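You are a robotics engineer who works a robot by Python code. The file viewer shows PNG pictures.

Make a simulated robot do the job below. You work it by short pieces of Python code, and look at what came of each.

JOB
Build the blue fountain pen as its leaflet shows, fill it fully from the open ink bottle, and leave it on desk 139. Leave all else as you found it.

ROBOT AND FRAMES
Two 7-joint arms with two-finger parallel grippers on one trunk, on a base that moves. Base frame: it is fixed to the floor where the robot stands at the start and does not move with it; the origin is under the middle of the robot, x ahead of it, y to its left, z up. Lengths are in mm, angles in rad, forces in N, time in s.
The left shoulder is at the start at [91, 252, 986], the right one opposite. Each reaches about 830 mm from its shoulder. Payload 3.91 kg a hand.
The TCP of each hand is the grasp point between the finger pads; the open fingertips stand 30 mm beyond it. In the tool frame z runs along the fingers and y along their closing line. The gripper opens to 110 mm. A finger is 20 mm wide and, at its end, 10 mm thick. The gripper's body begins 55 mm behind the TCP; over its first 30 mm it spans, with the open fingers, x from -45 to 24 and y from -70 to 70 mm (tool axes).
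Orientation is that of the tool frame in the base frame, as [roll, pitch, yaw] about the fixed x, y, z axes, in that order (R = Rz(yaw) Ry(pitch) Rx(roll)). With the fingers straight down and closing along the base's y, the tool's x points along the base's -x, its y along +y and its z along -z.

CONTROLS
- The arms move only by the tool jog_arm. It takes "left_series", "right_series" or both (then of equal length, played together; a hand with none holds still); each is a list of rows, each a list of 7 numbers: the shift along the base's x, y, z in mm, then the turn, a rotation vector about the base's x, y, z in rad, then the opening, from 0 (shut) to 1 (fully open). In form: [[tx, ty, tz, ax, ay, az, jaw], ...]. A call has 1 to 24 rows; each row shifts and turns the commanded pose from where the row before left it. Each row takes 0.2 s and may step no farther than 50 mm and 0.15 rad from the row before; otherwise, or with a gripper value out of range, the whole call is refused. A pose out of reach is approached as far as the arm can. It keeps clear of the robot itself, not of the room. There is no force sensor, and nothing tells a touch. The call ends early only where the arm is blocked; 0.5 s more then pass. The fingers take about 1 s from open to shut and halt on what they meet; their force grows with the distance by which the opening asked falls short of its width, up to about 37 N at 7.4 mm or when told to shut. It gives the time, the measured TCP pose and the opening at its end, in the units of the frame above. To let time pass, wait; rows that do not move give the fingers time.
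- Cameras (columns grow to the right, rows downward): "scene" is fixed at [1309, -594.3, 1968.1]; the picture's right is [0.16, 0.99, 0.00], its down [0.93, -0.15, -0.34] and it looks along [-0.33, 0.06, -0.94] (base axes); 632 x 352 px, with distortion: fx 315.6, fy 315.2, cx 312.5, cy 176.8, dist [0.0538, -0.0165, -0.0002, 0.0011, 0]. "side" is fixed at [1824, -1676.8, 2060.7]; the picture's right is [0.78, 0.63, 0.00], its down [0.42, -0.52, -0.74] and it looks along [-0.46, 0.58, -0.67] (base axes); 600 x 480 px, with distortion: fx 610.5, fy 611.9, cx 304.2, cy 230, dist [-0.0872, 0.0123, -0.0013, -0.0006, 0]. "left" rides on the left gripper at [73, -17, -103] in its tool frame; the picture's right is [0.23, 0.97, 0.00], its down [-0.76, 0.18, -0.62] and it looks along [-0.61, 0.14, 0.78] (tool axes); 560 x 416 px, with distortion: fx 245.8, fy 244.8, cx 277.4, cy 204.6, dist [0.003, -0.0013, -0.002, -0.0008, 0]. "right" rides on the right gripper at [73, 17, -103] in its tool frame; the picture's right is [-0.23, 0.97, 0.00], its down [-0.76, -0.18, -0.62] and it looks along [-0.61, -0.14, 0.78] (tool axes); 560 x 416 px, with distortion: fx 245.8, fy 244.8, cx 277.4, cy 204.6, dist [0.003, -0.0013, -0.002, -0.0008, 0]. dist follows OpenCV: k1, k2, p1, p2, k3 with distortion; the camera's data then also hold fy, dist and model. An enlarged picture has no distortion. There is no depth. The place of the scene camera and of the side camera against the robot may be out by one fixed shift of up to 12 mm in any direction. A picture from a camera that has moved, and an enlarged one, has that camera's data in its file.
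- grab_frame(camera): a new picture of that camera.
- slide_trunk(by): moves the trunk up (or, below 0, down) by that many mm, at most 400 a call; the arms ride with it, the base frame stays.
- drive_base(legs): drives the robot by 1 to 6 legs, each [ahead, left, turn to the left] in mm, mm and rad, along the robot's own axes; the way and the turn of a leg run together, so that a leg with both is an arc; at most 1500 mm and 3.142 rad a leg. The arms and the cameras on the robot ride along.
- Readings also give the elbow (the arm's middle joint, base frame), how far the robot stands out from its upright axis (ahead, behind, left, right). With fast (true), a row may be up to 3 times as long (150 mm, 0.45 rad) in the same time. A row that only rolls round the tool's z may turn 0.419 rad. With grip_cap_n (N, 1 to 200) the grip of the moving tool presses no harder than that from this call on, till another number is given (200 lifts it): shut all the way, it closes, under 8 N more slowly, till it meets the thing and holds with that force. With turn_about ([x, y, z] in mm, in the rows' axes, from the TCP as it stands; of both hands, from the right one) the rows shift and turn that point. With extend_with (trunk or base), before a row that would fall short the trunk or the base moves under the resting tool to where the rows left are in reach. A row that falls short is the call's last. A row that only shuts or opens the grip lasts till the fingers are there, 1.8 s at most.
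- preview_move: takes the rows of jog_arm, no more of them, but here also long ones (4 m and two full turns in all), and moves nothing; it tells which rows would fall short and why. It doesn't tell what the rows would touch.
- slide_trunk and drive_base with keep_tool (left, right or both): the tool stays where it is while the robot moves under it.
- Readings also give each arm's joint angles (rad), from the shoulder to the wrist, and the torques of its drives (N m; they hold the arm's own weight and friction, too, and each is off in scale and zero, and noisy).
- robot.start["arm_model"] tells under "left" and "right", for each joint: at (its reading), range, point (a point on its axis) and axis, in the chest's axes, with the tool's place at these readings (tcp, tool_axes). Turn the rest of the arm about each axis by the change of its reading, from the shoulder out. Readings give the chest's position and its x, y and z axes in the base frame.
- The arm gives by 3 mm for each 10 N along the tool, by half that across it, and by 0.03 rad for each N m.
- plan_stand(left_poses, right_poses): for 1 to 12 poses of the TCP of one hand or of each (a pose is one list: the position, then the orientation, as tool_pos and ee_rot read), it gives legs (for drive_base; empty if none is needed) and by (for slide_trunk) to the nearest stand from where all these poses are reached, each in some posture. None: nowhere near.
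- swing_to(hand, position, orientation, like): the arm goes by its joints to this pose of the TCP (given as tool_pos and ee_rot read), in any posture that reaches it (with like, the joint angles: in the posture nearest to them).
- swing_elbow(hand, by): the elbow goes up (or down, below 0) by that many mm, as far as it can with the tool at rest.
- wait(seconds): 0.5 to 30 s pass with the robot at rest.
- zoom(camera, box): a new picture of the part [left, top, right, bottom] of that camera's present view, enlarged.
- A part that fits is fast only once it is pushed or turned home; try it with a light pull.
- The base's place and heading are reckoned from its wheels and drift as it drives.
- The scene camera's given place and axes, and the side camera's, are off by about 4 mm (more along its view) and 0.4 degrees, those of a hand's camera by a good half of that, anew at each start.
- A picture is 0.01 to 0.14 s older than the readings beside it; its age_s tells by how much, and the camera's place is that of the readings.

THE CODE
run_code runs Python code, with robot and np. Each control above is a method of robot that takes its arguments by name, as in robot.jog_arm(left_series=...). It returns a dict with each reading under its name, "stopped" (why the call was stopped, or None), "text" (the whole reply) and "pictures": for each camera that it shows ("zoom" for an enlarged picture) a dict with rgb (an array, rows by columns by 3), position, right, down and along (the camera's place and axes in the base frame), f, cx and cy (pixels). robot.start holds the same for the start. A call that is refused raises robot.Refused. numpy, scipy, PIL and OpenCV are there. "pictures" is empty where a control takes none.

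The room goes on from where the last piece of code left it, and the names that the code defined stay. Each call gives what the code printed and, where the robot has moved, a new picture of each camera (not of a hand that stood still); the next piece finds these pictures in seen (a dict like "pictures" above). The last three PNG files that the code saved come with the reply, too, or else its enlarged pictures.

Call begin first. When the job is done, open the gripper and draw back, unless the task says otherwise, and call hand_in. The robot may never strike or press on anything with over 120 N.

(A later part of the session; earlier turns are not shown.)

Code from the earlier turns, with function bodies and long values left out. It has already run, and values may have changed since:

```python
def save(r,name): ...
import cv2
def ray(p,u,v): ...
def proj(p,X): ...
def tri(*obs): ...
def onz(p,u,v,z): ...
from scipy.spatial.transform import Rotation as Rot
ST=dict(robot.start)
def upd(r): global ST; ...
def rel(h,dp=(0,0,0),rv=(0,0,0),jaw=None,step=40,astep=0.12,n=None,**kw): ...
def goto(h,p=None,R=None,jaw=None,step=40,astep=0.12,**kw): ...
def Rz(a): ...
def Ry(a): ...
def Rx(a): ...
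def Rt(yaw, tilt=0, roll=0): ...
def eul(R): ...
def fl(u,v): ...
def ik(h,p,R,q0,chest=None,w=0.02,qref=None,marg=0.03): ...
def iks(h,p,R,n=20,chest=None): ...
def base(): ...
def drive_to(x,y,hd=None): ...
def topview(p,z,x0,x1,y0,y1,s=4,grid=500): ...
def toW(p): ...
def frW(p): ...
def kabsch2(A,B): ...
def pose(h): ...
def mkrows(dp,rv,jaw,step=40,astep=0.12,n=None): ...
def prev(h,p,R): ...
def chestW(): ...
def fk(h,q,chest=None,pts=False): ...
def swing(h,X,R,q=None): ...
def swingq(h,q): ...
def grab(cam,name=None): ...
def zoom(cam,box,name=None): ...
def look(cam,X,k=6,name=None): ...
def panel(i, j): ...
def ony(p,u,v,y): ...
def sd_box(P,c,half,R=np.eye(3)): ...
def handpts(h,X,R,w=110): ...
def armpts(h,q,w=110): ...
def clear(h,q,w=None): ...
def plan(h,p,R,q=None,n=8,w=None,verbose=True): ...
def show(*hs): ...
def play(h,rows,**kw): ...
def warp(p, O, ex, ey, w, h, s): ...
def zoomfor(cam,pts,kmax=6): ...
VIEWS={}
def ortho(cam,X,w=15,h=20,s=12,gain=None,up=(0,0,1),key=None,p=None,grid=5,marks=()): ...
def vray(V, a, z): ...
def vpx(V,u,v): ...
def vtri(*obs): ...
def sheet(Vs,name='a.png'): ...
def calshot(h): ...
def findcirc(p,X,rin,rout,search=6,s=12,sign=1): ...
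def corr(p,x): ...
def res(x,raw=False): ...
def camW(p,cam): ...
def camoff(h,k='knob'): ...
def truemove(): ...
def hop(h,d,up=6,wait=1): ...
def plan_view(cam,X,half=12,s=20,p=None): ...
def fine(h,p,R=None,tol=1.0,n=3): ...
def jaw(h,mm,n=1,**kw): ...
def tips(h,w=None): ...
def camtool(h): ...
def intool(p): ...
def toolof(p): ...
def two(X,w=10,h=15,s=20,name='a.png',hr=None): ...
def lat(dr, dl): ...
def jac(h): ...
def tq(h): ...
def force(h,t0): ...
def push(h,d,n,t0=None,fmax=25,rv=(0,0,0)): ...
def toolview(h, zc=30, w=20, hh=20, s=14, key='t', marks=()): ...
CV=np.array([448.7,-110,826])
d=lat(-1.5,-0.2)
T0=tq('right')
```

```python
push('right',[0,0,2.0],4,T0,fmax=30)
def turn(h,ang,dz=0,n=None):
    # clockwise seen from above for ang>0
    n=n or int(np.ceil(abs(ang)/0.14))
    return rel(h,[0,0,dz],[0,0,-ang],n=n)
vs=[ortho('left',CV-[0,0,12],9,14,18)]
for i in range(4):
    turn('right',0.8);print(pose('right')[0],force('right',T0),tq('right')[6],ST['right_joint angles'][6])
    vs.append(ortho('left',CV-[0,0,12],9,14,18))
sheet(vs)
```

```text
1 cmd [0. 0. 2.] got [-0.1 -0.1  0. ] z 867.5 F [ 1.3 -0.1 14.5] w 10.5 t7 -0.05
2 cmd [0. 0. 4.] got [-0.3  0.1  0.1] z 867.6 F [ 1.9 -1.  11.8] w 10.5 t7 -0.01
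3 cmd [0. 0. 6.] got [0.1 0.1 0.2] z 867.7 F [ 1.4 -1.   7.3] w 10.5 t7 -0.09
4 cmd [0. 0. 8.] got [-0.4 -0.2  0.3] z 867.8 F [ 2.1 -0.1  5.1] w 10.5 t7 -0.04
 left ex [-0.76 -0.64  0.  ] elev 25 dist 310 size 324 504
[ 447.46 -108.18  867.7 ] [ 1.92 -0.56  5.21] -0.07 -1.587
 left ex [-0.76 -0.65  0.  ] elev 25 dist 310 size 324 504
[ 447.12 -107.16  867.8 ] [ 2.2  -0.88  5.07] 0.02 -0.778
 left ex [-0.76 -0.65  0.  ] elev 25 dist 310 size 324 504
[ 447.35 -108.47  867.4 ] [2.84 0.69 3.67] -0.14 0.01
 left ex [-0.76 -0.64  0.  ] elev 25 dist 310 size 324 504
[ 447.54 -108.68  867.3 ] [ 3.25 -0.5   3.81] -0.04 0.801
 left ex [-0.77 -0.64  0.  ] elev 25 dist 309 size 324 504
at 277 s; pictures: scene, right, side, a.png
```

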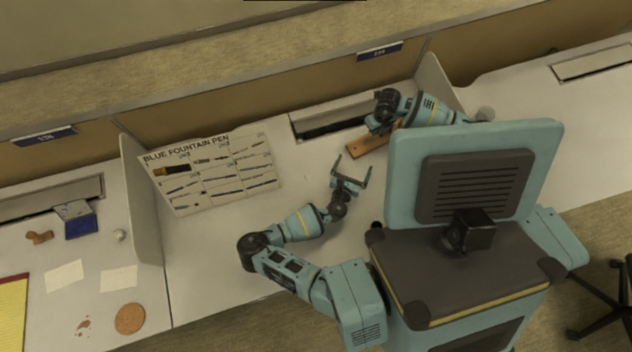

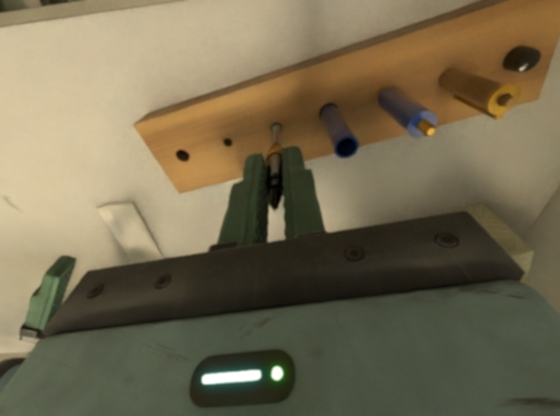

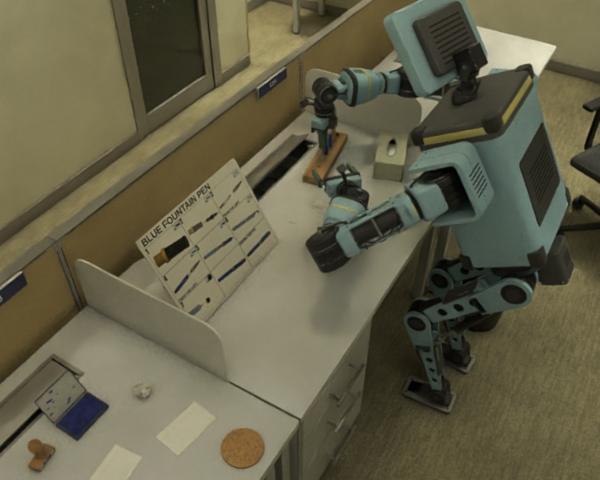

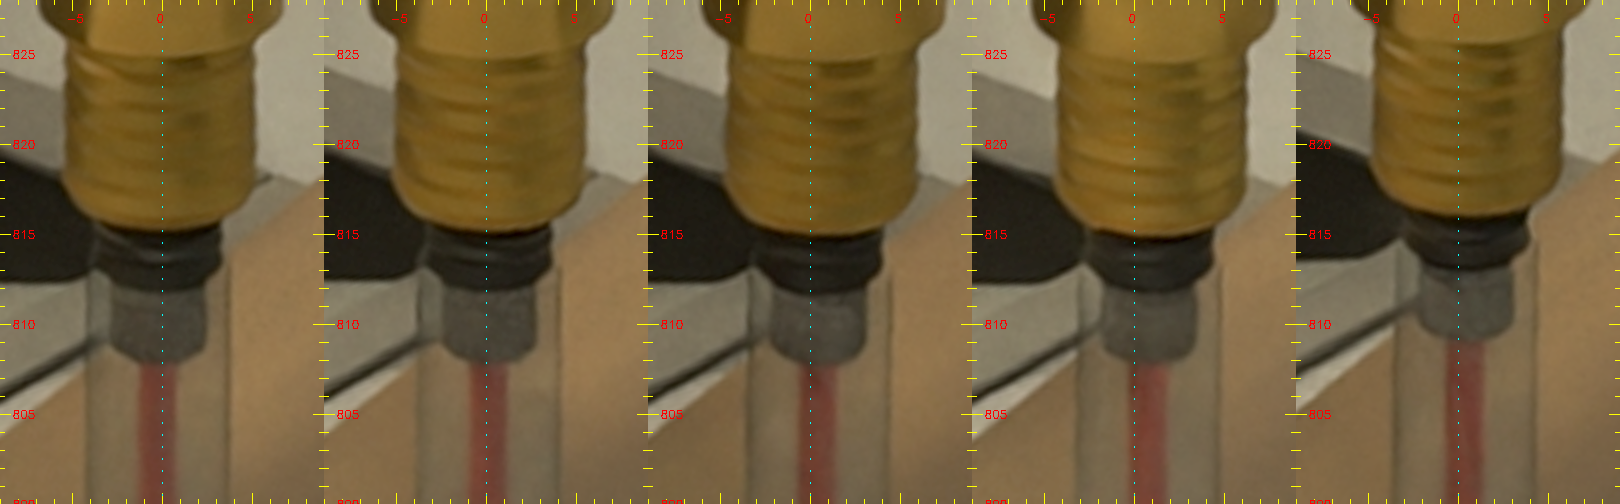

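```python
vs=[]
for i in range(2):
    turn('right',1.0,-0.3);print(pose('right')[0],force('right',T0),tq('right')[6],ST['right_joint angles'][6])
    vs.append(ortho('left',CV-[0,0,12],9,14,18))
rel('right',[0,0,8],n=4);print(pose('right')[0],force('right',T0))
vs.append(ortho('left',CV-[0,0,7],9,14,18));vs.append(ortho('left',CV-[0,0,40],9,14,18))
sheet(vs)
```

```text
[ 446.84 -108.54  867.2 ] [ 2.91 -1.09  3.84] -0.06 1.801
 left ex [-0.77 -0.64  0.  ] elev 25 dist 309 size 324 504
[ 447.06 -108.26  866.9 ] [ 3.63 -1.94  5.12] -0.04 2.782
 left ex [-0.77 -0.64  0.  ] elev 25 dist 309 size 324 504
[ 448.49 -107.73  872.4 ] [ 2.92 -1.21 -2.59]
 left ex [-0.77 -0.64  0.  ] elev 24 dist 307 size 324 504
 left ex [-0.77 -0.64  0.  ] elev 30 dist 322 size 324 504
at 282 s; pictures: scene, right, side, a.png
```

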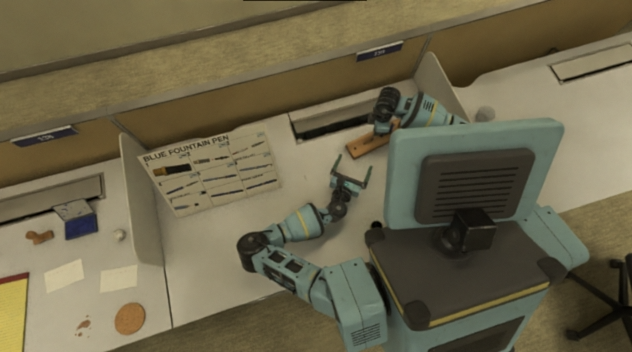

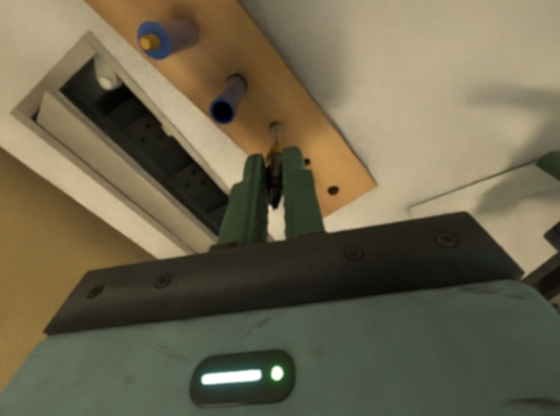

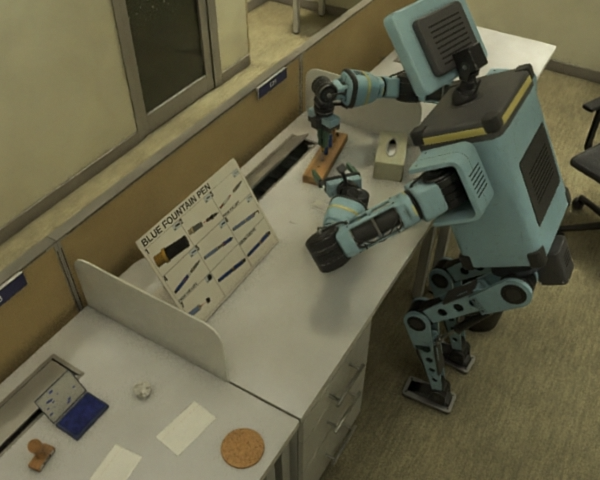

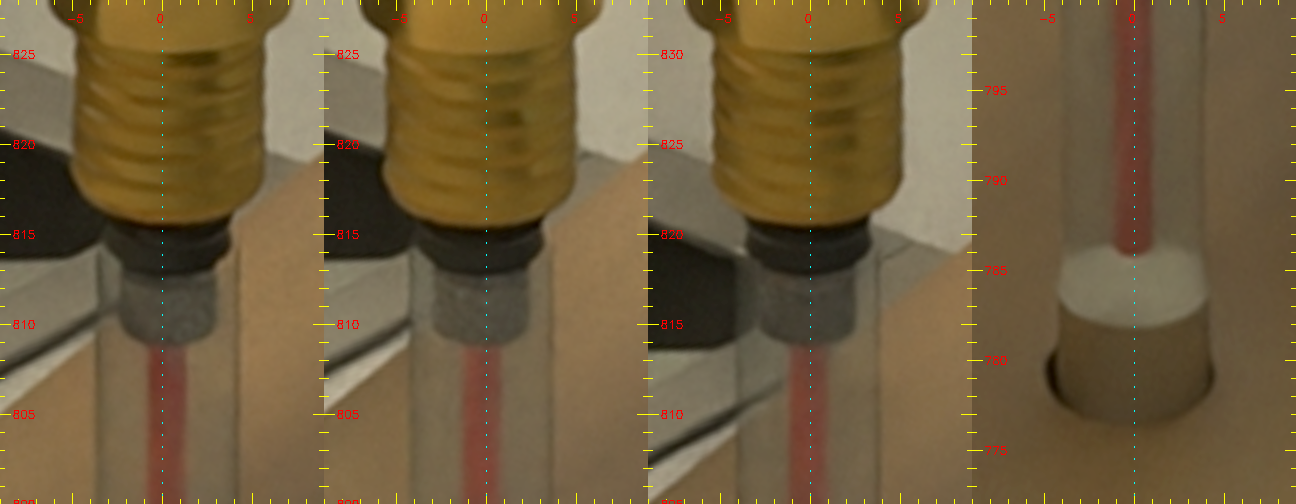

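```python
rel('right',[0,0,30],step=6)
rel('right',[0,0,80],step=20)
turn('right',-5.4)
show('right')
YB=-0.7;dB=np.array([np.cos(YB),np.sin(YB),0]);H=np.array([340,-20,900.])
q=plan('left',H-dB*90,Rt(YB,np.pi/2,np.pi/2));q=plan('left',H-dB*90,Rt(YB,np.pi/2,0),q=q);plan('left',H-dB*15,Rt(YB,np.pi/2,0),q=q)
plan('right',H+[0,0,82],Rt(0.37));
```

```text
right [ 447.5 -108.6  982.9] z [0.002, 0.0, -1.0] x [-0.933, -0.359, -0.002] w 10.5 q [2.128, 0.243, -1.398, 1.171, -1.609, 1.752, -2.583] elb [ 241. -333. 1119.]
left plan q [1.02, 0.85, -1.23, 2.36, -0.71, -0.65, -0.15] err 0 elb [ 38. 456. 894.] {'desk': 55, 'bottle': 55}
left plan q [0.63, 0.67, -0.78, 2.36, -0.32, -0.47, 0.83] err 0 elb [-35. 414. 830.] {'desk': 29, 'bottle': 48}
left plan q [0.84, 0.5, -0.87, 2.16, -0.25, -0.5, 0.79] err 0 elb [ 26. 365. 819.] {'desk': 11, 'bottle': 56}
right plan q [2.11, 0.17, -1.38, 1.52, -1.56, 1.76, -2.17] err 0 elb [ 244. -307. 1113.] {}
at 293 s; pictures: scene, right, side
```

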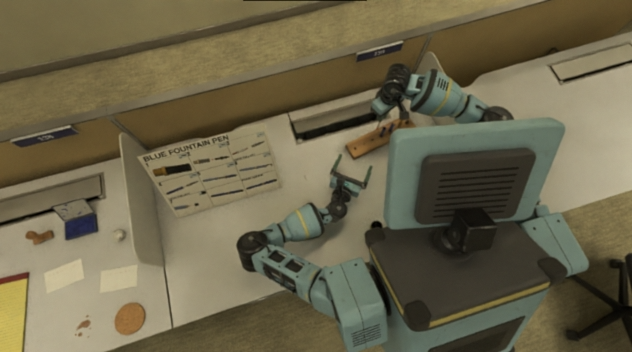

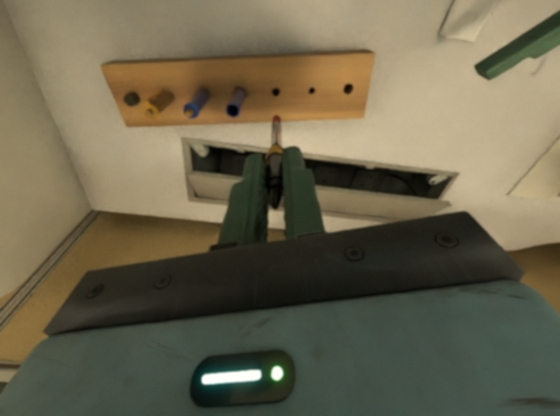

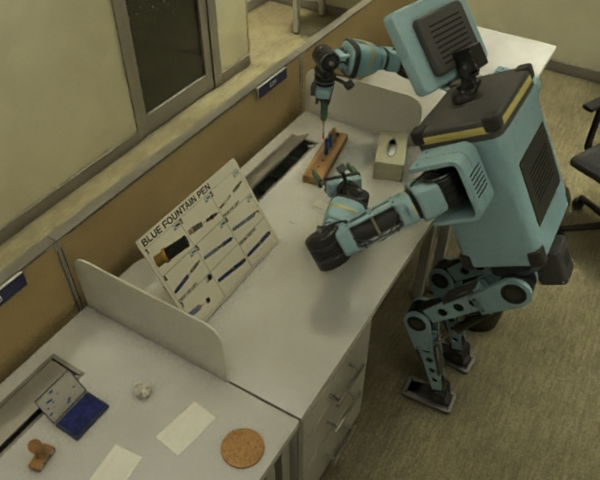

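```python
def elb(h): return toW(ST[h+'_elbow'])
def sgoto(h,p,R,minelb=900,chunk=80,achunk=0.5,minc=12,skip=()):
    p0,R0=pose(h);rv=Rot.from_matrix(R@R0.T).as_rotvec();dp=np.array(p)-p0
    n=max(1,int(np.ceil(max(np.linalg.norm(dp)/chunk,np.linalg.norm(rv)/achunk))))
    for i in range(1,n+1):
        pi=p0+dp*i/n;Ri=Rot.from_rotvec(rv*i/n).as_matrix()@R0
        q=plan(h,pi,Ri,n=2,verbose=False);c={k:v for k,v in clear(h,q).items() if k not in skip}
        if min(c.values())<minc: print('HALT before step',i,n,{k:int(v) for k,v in c.items() if v<40});return False
        r=goto(h,pi,Ri,step=30)
        if 'short' in r['text'] or r['stopped']: return False
        if elb(h)[2]<minelb: upd(robot.swing_elbow(hand=h,by=float(minelb+40-elb(h)[2])))
    return True
H=np.array([350,-20,930.])
jaw('left',25)
sgoto('left',H-dB*75,Rt(YB,np.pi/2,np.pi),920) and sgoto('left',H-dB*75,Rt(YB,np.pi/2,np.pi/2),920) and sgoto('left',H-dB*75,Rt(YB,np.pi/2,0),920)
goto('right',H+[40,-40,90],Rt(0.37));fine('right',H+[0,0,82],Rt(0.37))
fine('left',H-dB*75,Rt(YB,np.pi/2,0))
show()
sheet([ortho('left',H+[0,0,10],15,50,9,key='l'),ortho('right',H+[0,0,10],15,50,9,key='r')])
```

```text
left [293.1  27.8 929.5] z [0.764, -0.646, -0.003] x [-0.001, 0.004, -1.0] w 24.7 q [1.401, 0.853, -1.496, 2.368, -0.627, -0.799, 1.557] elb [102. 456. 949.]
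right [ 348.8  -19.5 1010.5] z [-0.003, 0.004, -1.0] x [-0.934, -0.356, 0.001] w 10.5 q [2.206, 0.159, -1.414, 1.45, -1.475, 1.758, -2.197] elb [ 244. -303. 1141.]
l left ex [-0.57 -0.82  0.  ] elev -25 dist 200 size 270 900
r right ex [ 0.16 -0.99  0.  ] elev 66 dist 192 size 270 900
at 311 s; pictures: scene, right, left, side, a.png
```

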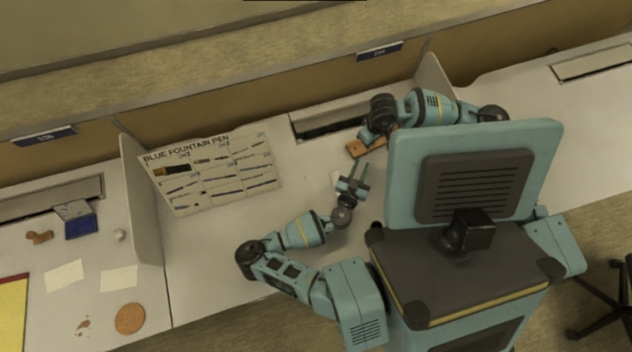

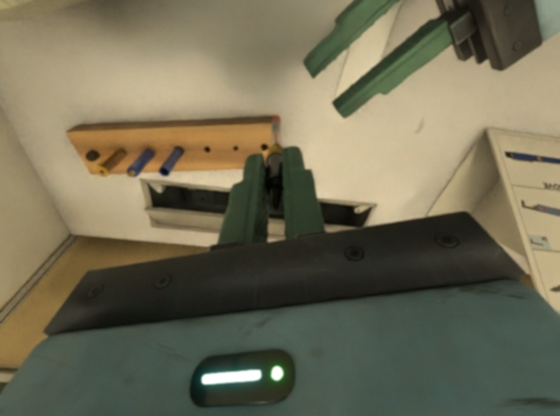

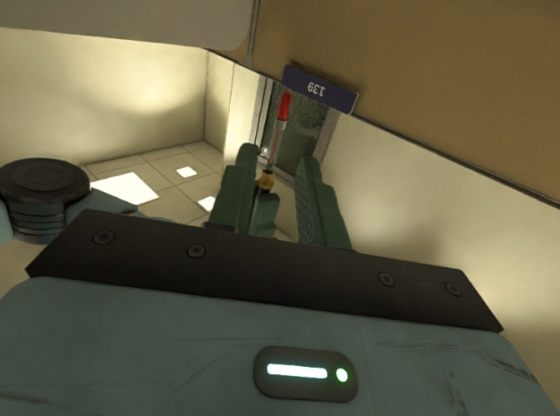

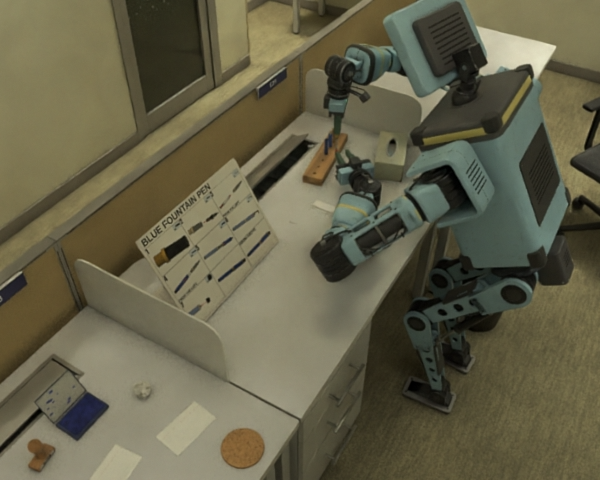

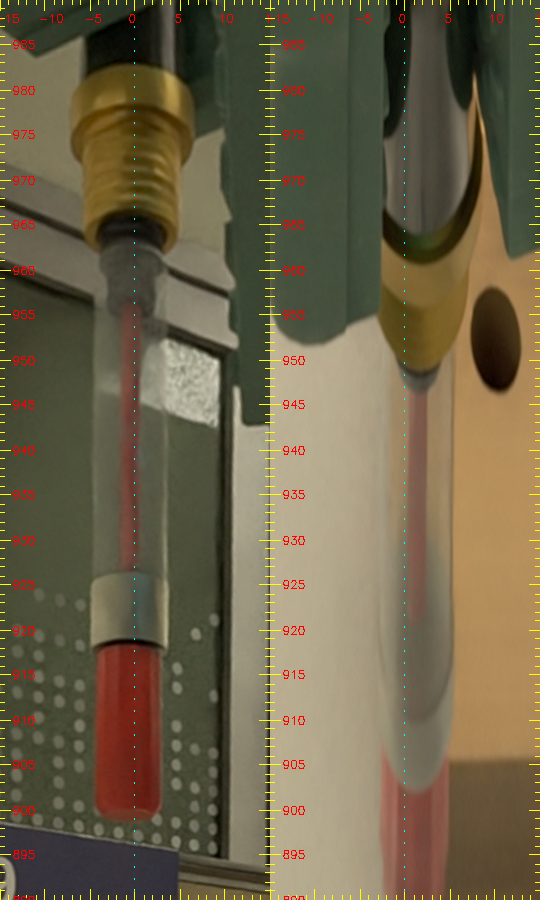

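```python
print(fine('left',H+[1,-0.5,1]-dB*16,Rt(YB,np.pi/2,0)))
def sideview(h,zp=16,w=20,hh=30,s=12,key='s'):
    # own camera, on the tool's x-y plane at tool z=zp; picture up = world up
    p0=grab(h);X,R=toolof(p0);sg=1 if R[2,0]>0 else -1
    up=np.array([sg,0,0.]);ex=np.cross([0,0,1.],up)
    pts=[X+R@(np.array([0,0,zp])+ex*a*w+up*b*hh) for a in(-1,1) for b in(-1,1)]
    p=intool(zoomfor(h,pts));im=warp(p,[0,0,zp],ex,up,w,hh,s)
    im=(255*(im/255.)**0.7).astype('u1');H_,Wd=im.shape[:2]
    for a in range(-int(w),int(w)+1):
        i=int(round((a+w)*s-0.5));L=10 if a%5==0 else 4
        cv2.line(im,(i,0),(i,L),(255,255,0),1);cv2.line(im,(i,H_-1),(i,H_-1-L),(255,255,0),1)
        if a%5==0: cv2.putText(im,str(a),(i-6,22),0,0.38,(255,0,0),1)
    for z in range(-int(hh),int(hh)+1):
        j=int(round((hh-z)*s-0.5));L=10 if z%5==0 else 4
        cv2.line(im,(0,j),(L,j),(255,255,0),1);cv2.line(im,(Wd-1,j),(Wd-1-L,j),(255,255,0),1)
        if z%5==0: cv2.putText(im,str(z),(12,j+4),0,0.38,(255,0,0),1)
    for j in range(26,H_,12): im[j:j+2,int(w*s)]=(0,255,255)
    print('sideview right dir in W',(R@ex).round(2));VIEWS[key]=dict(im=im,p=p,ex=R@ex);return VIEWS[key]
sheet([sideview('left'),plan_view('right',H+[0,0,11],30,12)])
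```

```text
[-0.41  0.02 -0.1 ]
sideview right dir in W [-0.64 -0.76 -0.  ]
at 314 s; pictures: scene, left, side, a.png
```

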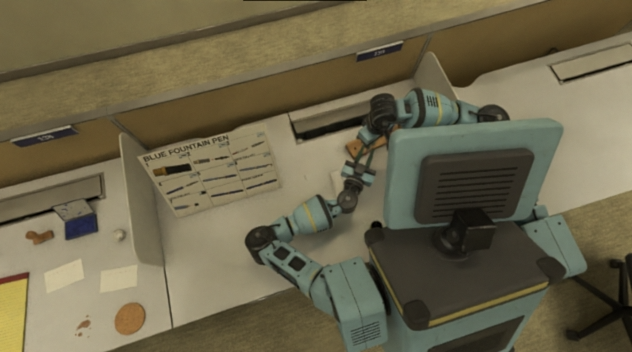

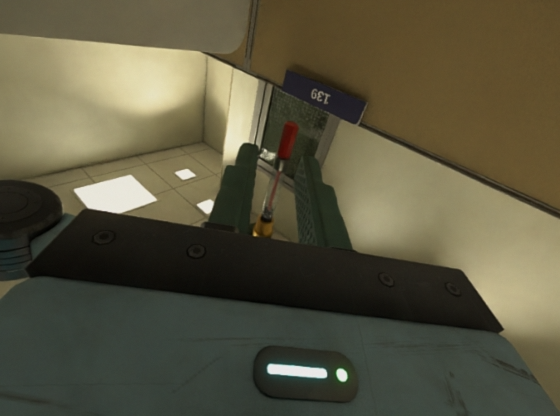

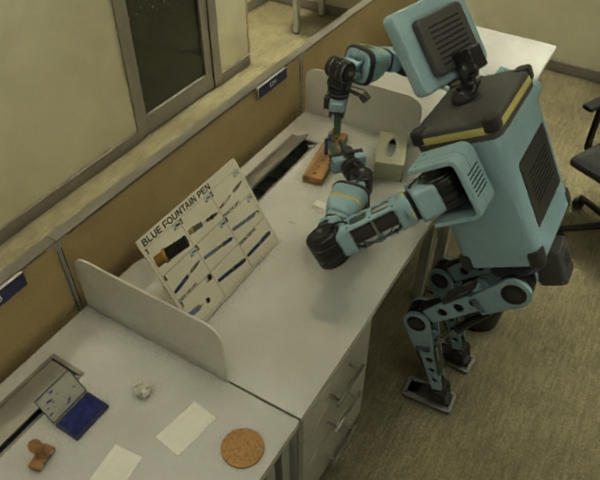

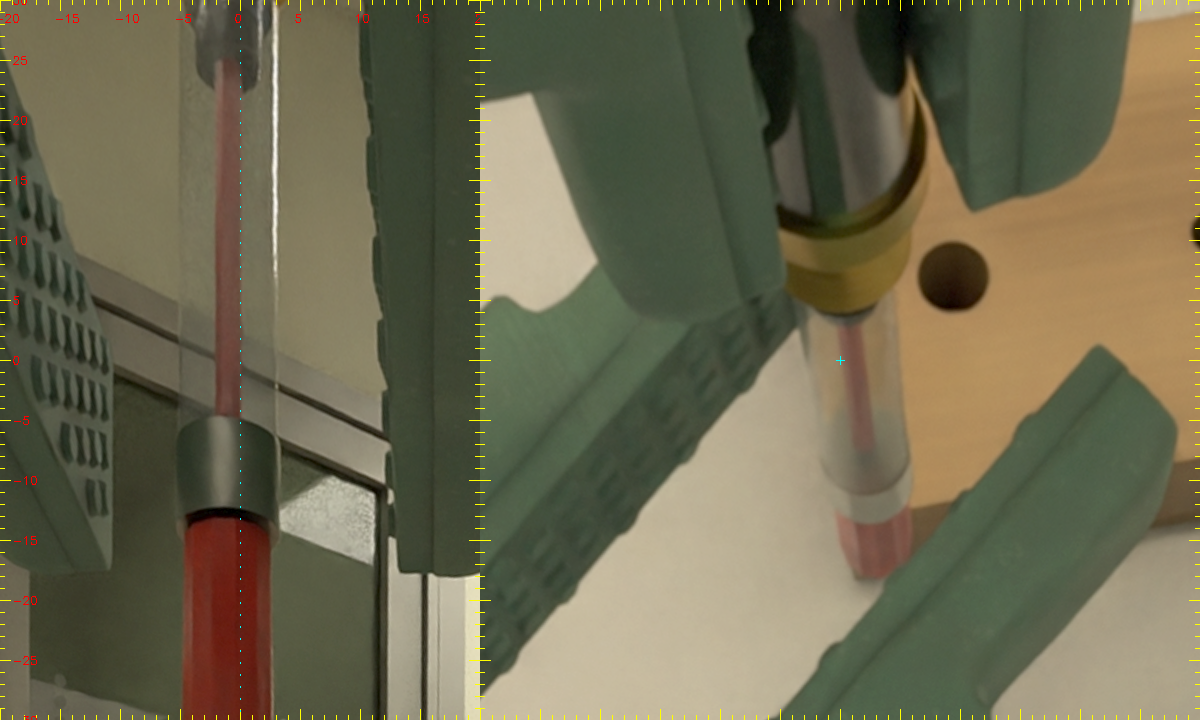

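```python
rel('left',-0.6*VIEWS['s']['ex'])
jaw('left',13)
T0=tq('right')
print(jaw('left',0,grip_cap_n=30),force('right',T0))
upd(robot.wait(seconds=0.5));print(force('right',T0),ST['left_width'])
def gapview(): return sideview('left',16,9,40,14)['im'][:350]
vs=[gapview()]
for i in range(5):
    turn('right',1.0,-0.16);print(pose('right')[0],force('right',T0),tq('right')[6],ST['right_joint angles'][6],ST['right_width'])
    vs.append(gapview())
sheet(vs)
```

```text
7.0 [0.87 3.36 0.03]
[ 0.86  3.03 -0.38] 7.0
sideview right dir in W [-0.64 -0.77 -0.  ]
[ 350.77  -19.27 1010.3 ] [-1.1   3.76 -1.9 ] 0.0 -1.206 10.5
sideview right dir in W [-0.64 -0.77 -0.  ]
[ 350.56  -19.56 1010.7 ] [ 0.2   3.66 -1.71] 0.01 -0.211 10.5
sideview right dir in W [-0.64 -0.77 -0.  ]
[ 350.48  -19.15 1011.9 ] [ 2.27  3.91 -1.74] -0.01 0.791 10.5
sideview right dir in W [-0.64 -0.77 -0.  ]
[ 347.72  -20.2  1010.5 ] [ 1.51  2.59 -1.38] 0.0 1.782 10.5
sideview right dir in W [-0.64 -0.77 -0.  ]
[ 349.03  -18.07 1011.1 ] [-0.2   1.9  -2.68] 0.01 2.768 10.5
sideview right dir in W [-0.64 -0.77 -0.  ]
at 326 s; pictures: scene, right, left, side, a.png
```

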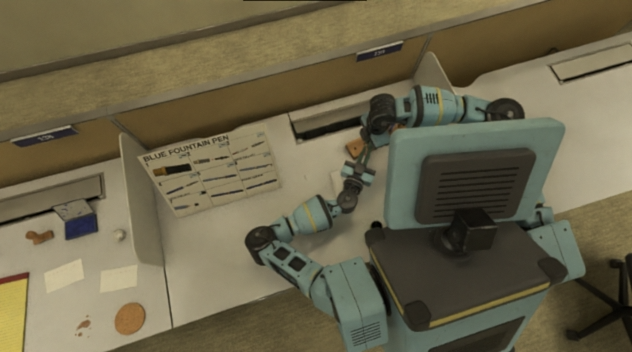

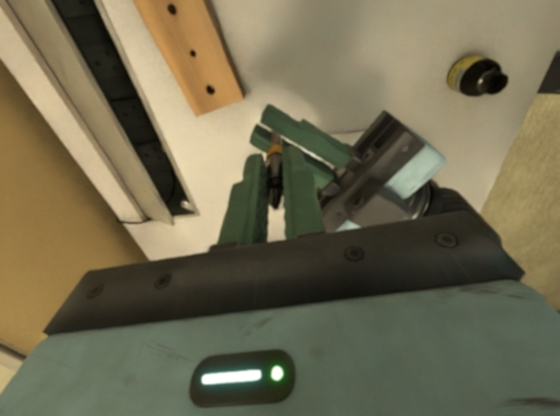

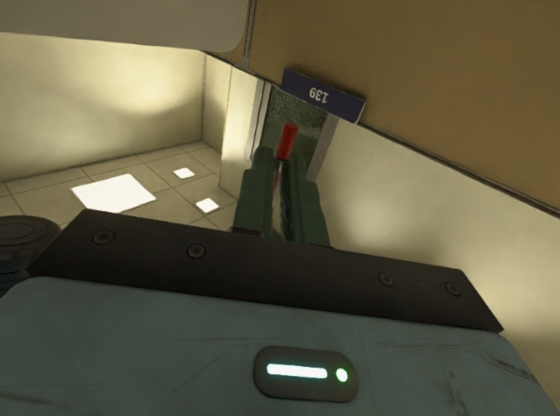

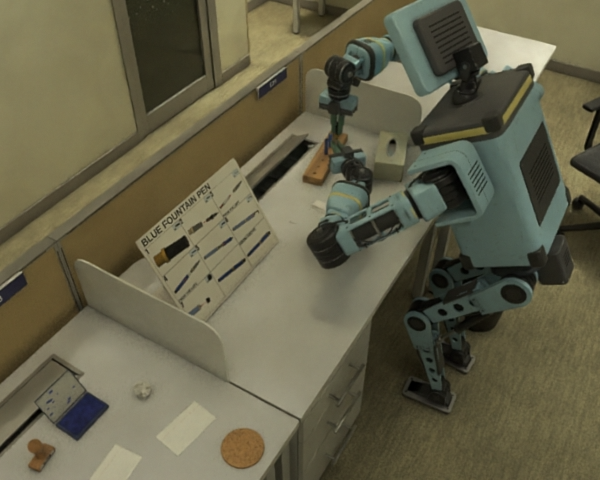

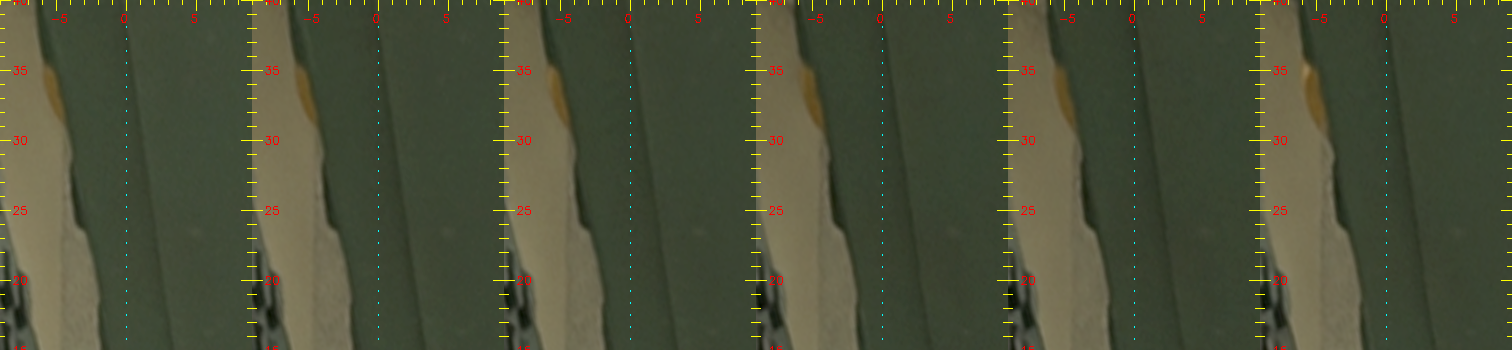

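```python
def q7(h='right'): return ST[h+'_joint angles'][6]
def rewind(h,to=-2.8,open_=20):
    jaw(h,open_);turn(h,to-q7(h))
def stroke(h,cap,pitch,tmax=0.13,to=2.8,step=0.5,verbose=True):
    w=jaw(h,0,grip_cap_n=cap);log=[];t0=tq(h)
    while to-q7(h)>0.15:
        a=min(step,to-q7(h));turn(h,a,-pitch*a/2/np.pi);t=tq(h)[6];log.append(t)
        if t>tmax: break
    print('w',w,'t7',log,'q7',q7(h),'F',force(h,t0),pose(h)[0]);return log
rewind('right')
vs=[ortho('side',H+[0,0,25],15,25,12)]
stroke('right',15,1.0)
rewind('right')
vs.append(ortho('side',H+[0,0,25],15,25,12));sheet(vs)
```

```text
side ex [-0.89 -0.45  0.  ] elev 34 dist 1973 size 360 600
w 10.6 t7 [np.float64(0.0), np.float64(0.01), np.float64(-0.02), np.float64(0.0), np.float64(0.01), np.float64(0.01), np.float64(-0.09), np.float64(0.04), np.float64(-0.02), np.float64(0.1), np.float64(0.0)] q7 2.704 F [-0.14  2.34  0.52] [ 350.78  -20.87 1011.2 ]
 side ex [-0.89 -0.45  0.  ] elev 34 dist 1973 size 360 600
at 360 s; pictures: scene, right, left, side, a.png
```

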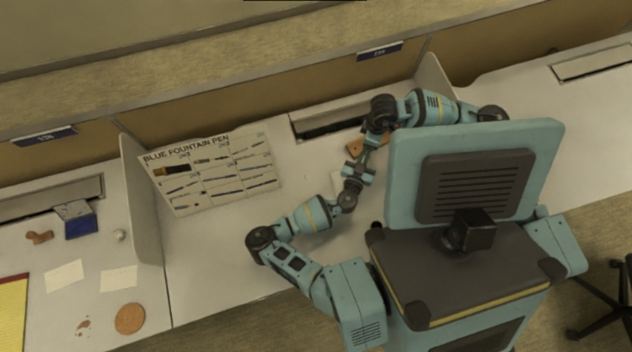

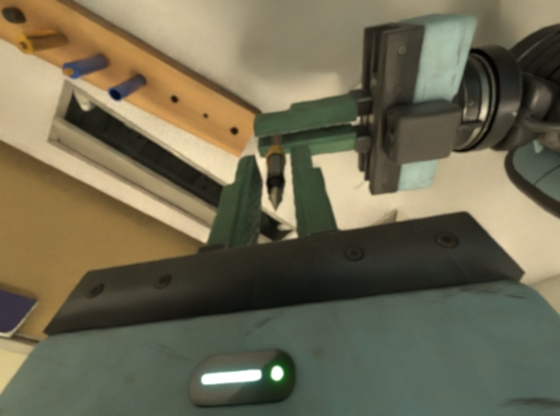

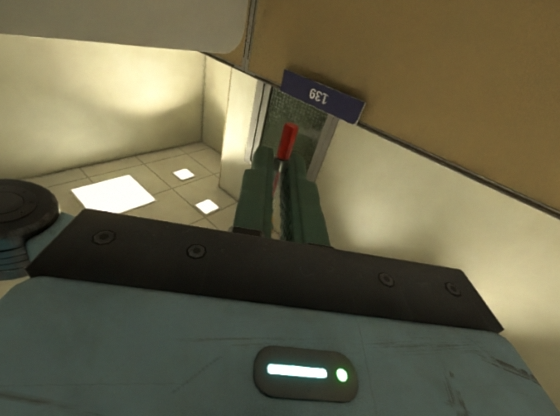

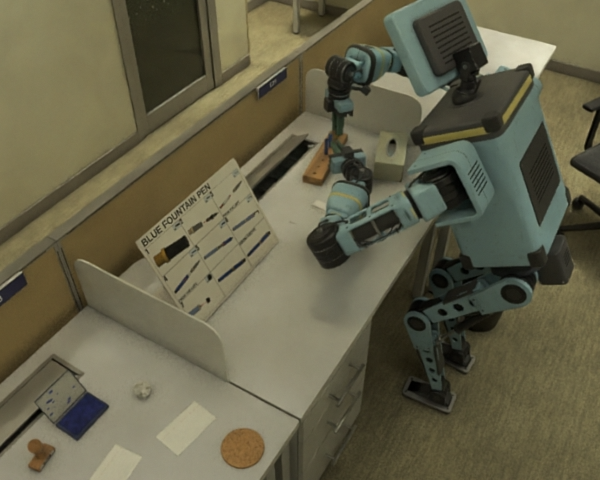

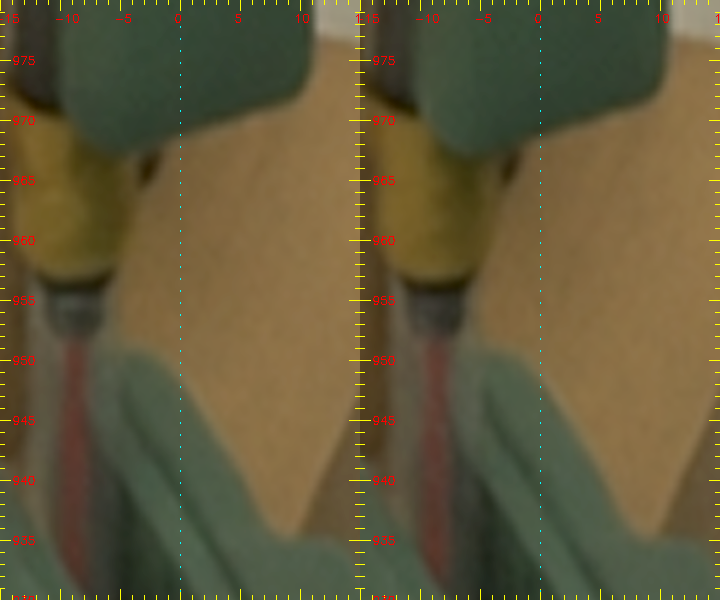

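```python
def bview(): return sideview('left',16,9,40,10)['im']
def aview(): return toolview('right',15,9,40,10)['im']
vs=[bview(),aview()]
stroke('right',15,1.0,to=0.3);vs+=[bview(),aview()]
stroke('right',15,1.0,to=2.8);vs+=[bview(),aview()]
sheet(vs)
```

```text
sideview right dir in W [-0.64 -0.77 -0.  ]
w 10.8 t7 [np.float64(0.04), np.float64(-0.02), np.float64(0.05), np.float64(0.06), np.float64(0.03), np.float64(0.13)] q7 0.215 F [ 4.51  2.05 -0.05] [ 352.06  -19.44 1010.9 ]
sideview right dir in W [-0.65 -0.76 -0.01]
w 10.7 t7 [np.float64(0.05), np.float64(0.06), np.float64(0.05), np.float64(0.08), np.float64(0.08)] q7 2.71 F [-1.13  1.22 -0.26] [ 350.07  -21.03 1011.5 ]
sideview right dir in W [-0.65 -0.76 -0.01]
at 373 s; pictures: scene, right, left, side, a.png
```

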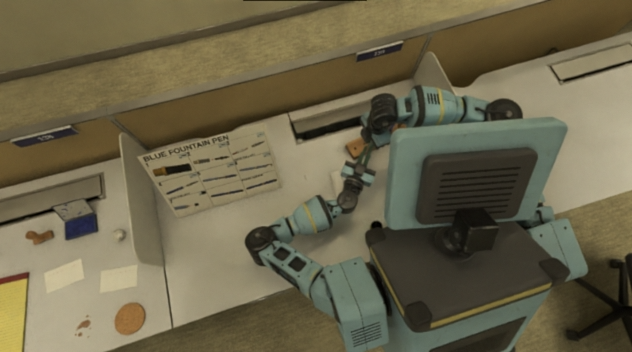

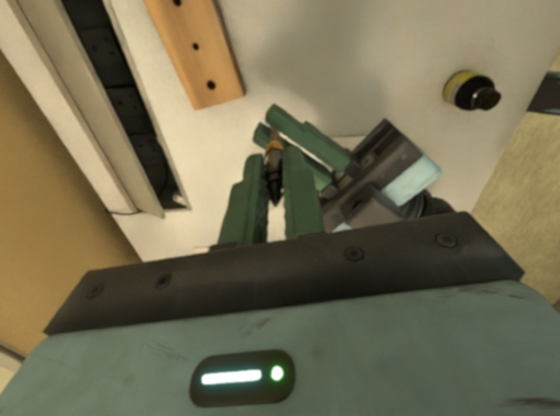

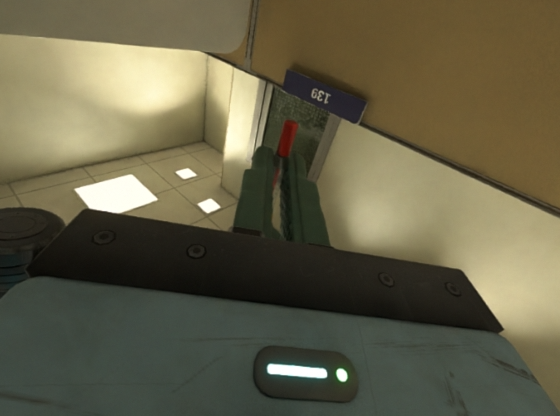

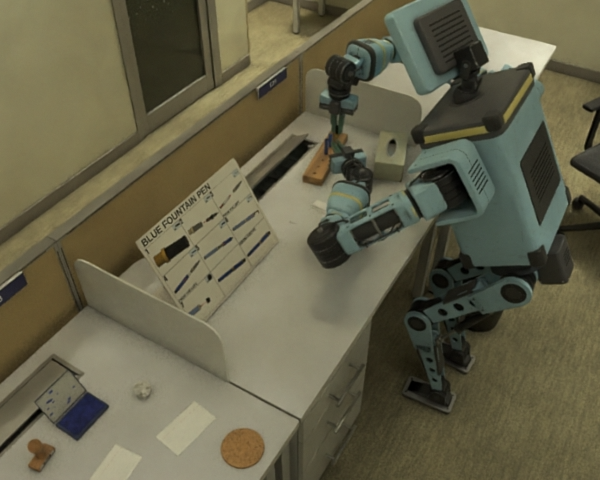

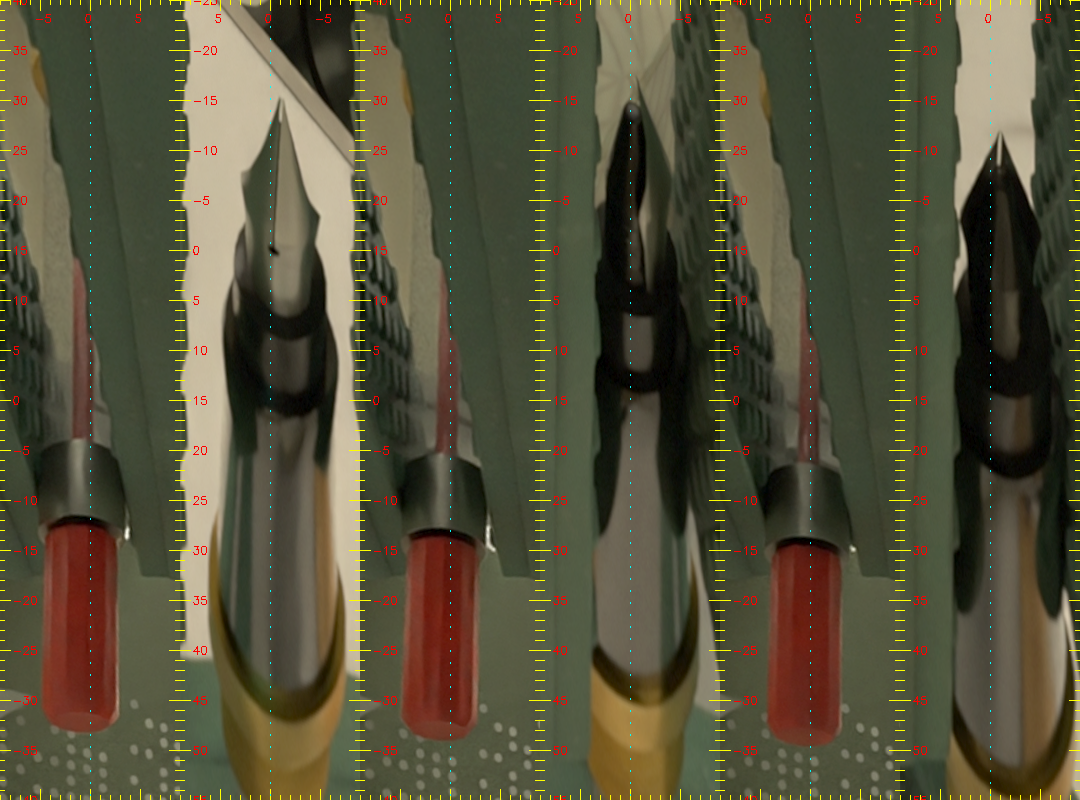

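```python
jaw('right',30)
rel('right',[0,0,70],step=20)
turn('right',-0.7-q7())
show()
R_=Rt(1.0,1.15,np.pi)
for yaw,t,ro,p in[(0.9,1.2,np.pi,[310,-80,1010]),(1.4,1.2,np.pi,[335,-95,1000]),(1.4,0.9,0,[335,-95,960]),(1.0,0.8,0,[330,-120,950])]:
    plan('right',p,Rt(yaw,t,ro))
```

```text
left [339.2  -8.7 929.7] z [0.767, -0.641, -0.002] x [-0.001, 0.003, -1.0] w 7.0 q [1.468, 0.7, -1.475, 2.196, -0.541, -0.775, 1.536] elb [138. 418. 940.]
right [ 349.3  -19.5 1081.6] z [0.001, -0.002, -1.0] x [-0.363, 0.932, -0.002] w 29.8 q [2.384, 0.133, -1.443, 1.353, -1.323, 1.791, -0.679] elb [ 230. -292. 1197.]
right plan q [1.62, 0.84, -1.12, 2.38, -2.44, 0.84, 0.73] err 0 elb [ 134. -509.  998.] {'divider': 18}
right plan q [1.64, 0.87, -1.1, 2.01, -1.26, 0.68, -0.55] err 0 elb [ 131. -517. 1007.] {'divider': 12}
right plan q [2.77, 0.53, -2.54, 1.99, -2.77, -0.3, -1.77] err 0 elb [ 157. -435. 1265.] {}
right plan q [2.11, 0.9, -1.64, 2.19, -1.9, 0.76, -2.71] err 0 elb [ 144. -521. 1100.] {}
at 381 s; pictures: scene, right, left, side
```

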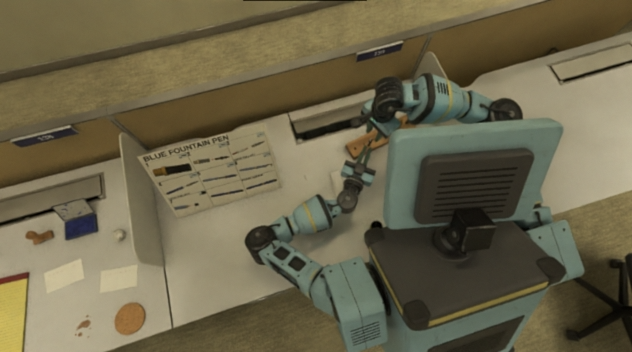

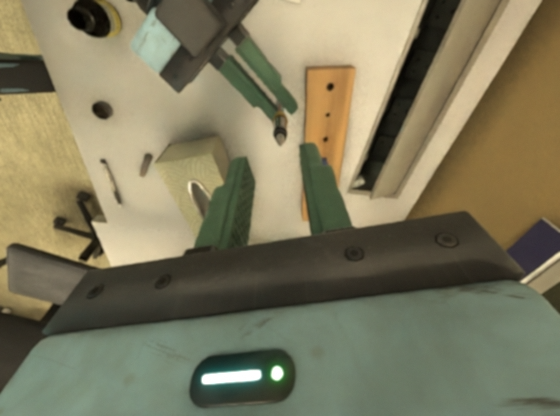

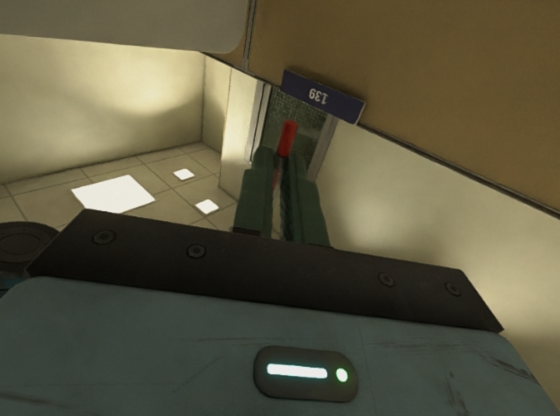

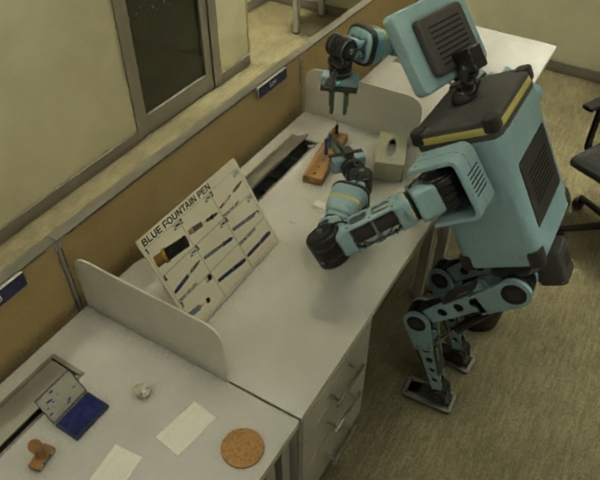

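```python
goto('right',[320,-130,1060],Rt(0,0.3),jaw=0.7)
sgoto('right',[300,-105,985],Rt(1.0,0.8),950);show('right')
sheet([ortho('right',H+[0,0,40],14,22,18,key='r'),ortho('right',H+[0,0,75],14,22,18,key='r2'),ortho('right',H+[0,0,0],14,22,18,key='r3')])
```

```text
right [ 300.1 -104.5  985.8] z [0.382, 0.607, -0.697] x [-0.372, -0.59, -0.717] w 77.2 q [2.087, 0.881, -1.477, 2.285, -1.88, 0.915, -2.63] elb [ 147. -517. 1097.]
r right ex [ 0.81 -0.58  0.  ] elev 9 dist 229 size 504 792
r2 right ex [ 0.81 -0.58  0.  ] elev -0 dist 226 size 504 792
r3 right ex [ 0.81 -0.58  0.  ] elev 18 dist 238 size 504 792
at 387 s; pictures: scene, right, side, a.png
```

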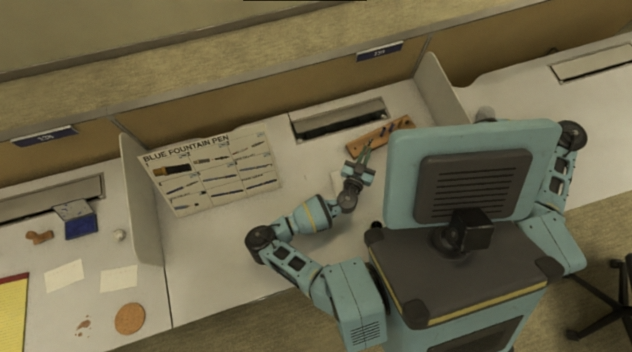

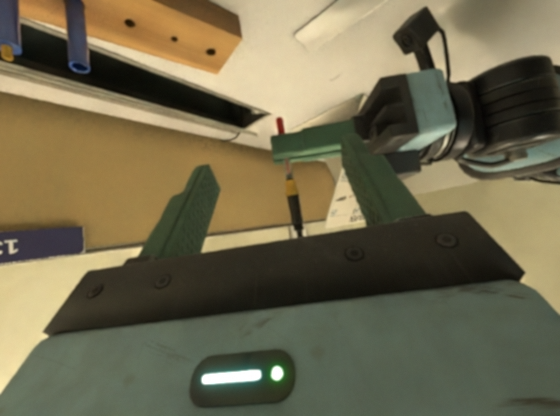

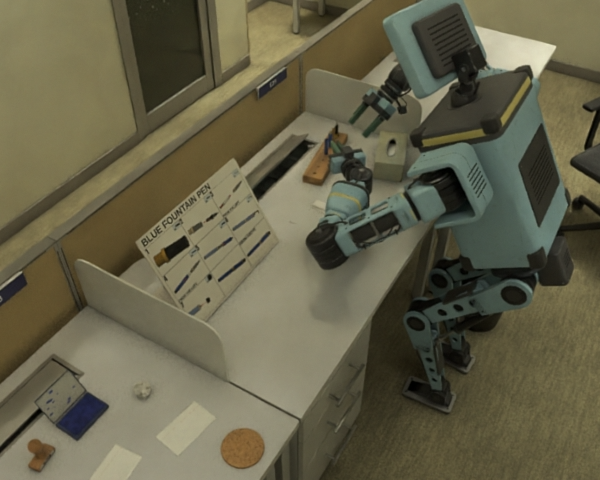

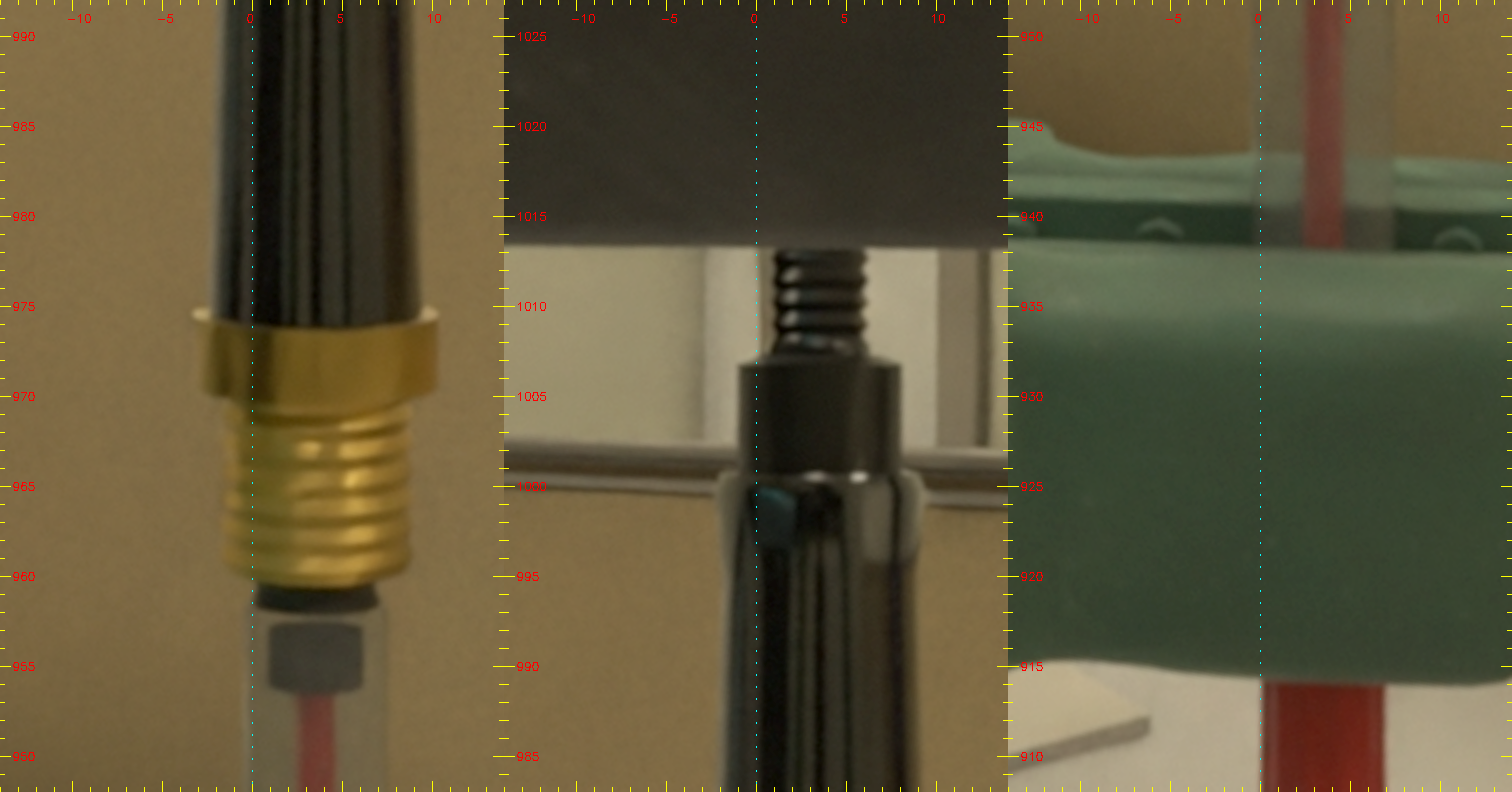

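```python
sgoto('right',[310,-120,1080],Rt(0.3,0.3),950)
jaw('right',24)
PEN=np.array([352.3,-21.3,0])
goto('right',PEN+[0,0,1075],Rt(0.6));fine('right',PEN+[0,0,1010],Rt(0.6))
a=toolview('right',20,14,35,10)
turn('right',1.57)
b=toolview('right',20,14,35,10);sheet([a,b]);show('right')
```

```text
right [ 352.5  -20.8 1008.7] z [-0.001, 0.002, -1.0] x [-0.561, 0.828, 0.002] w 24.1 q [2.353, 0.166, -1.632, 1.445, -1.312, 1.587, -0.895] elb [ 235. -304. 1185.]
at 399 s; pictures: scene, right, side, a.png
```

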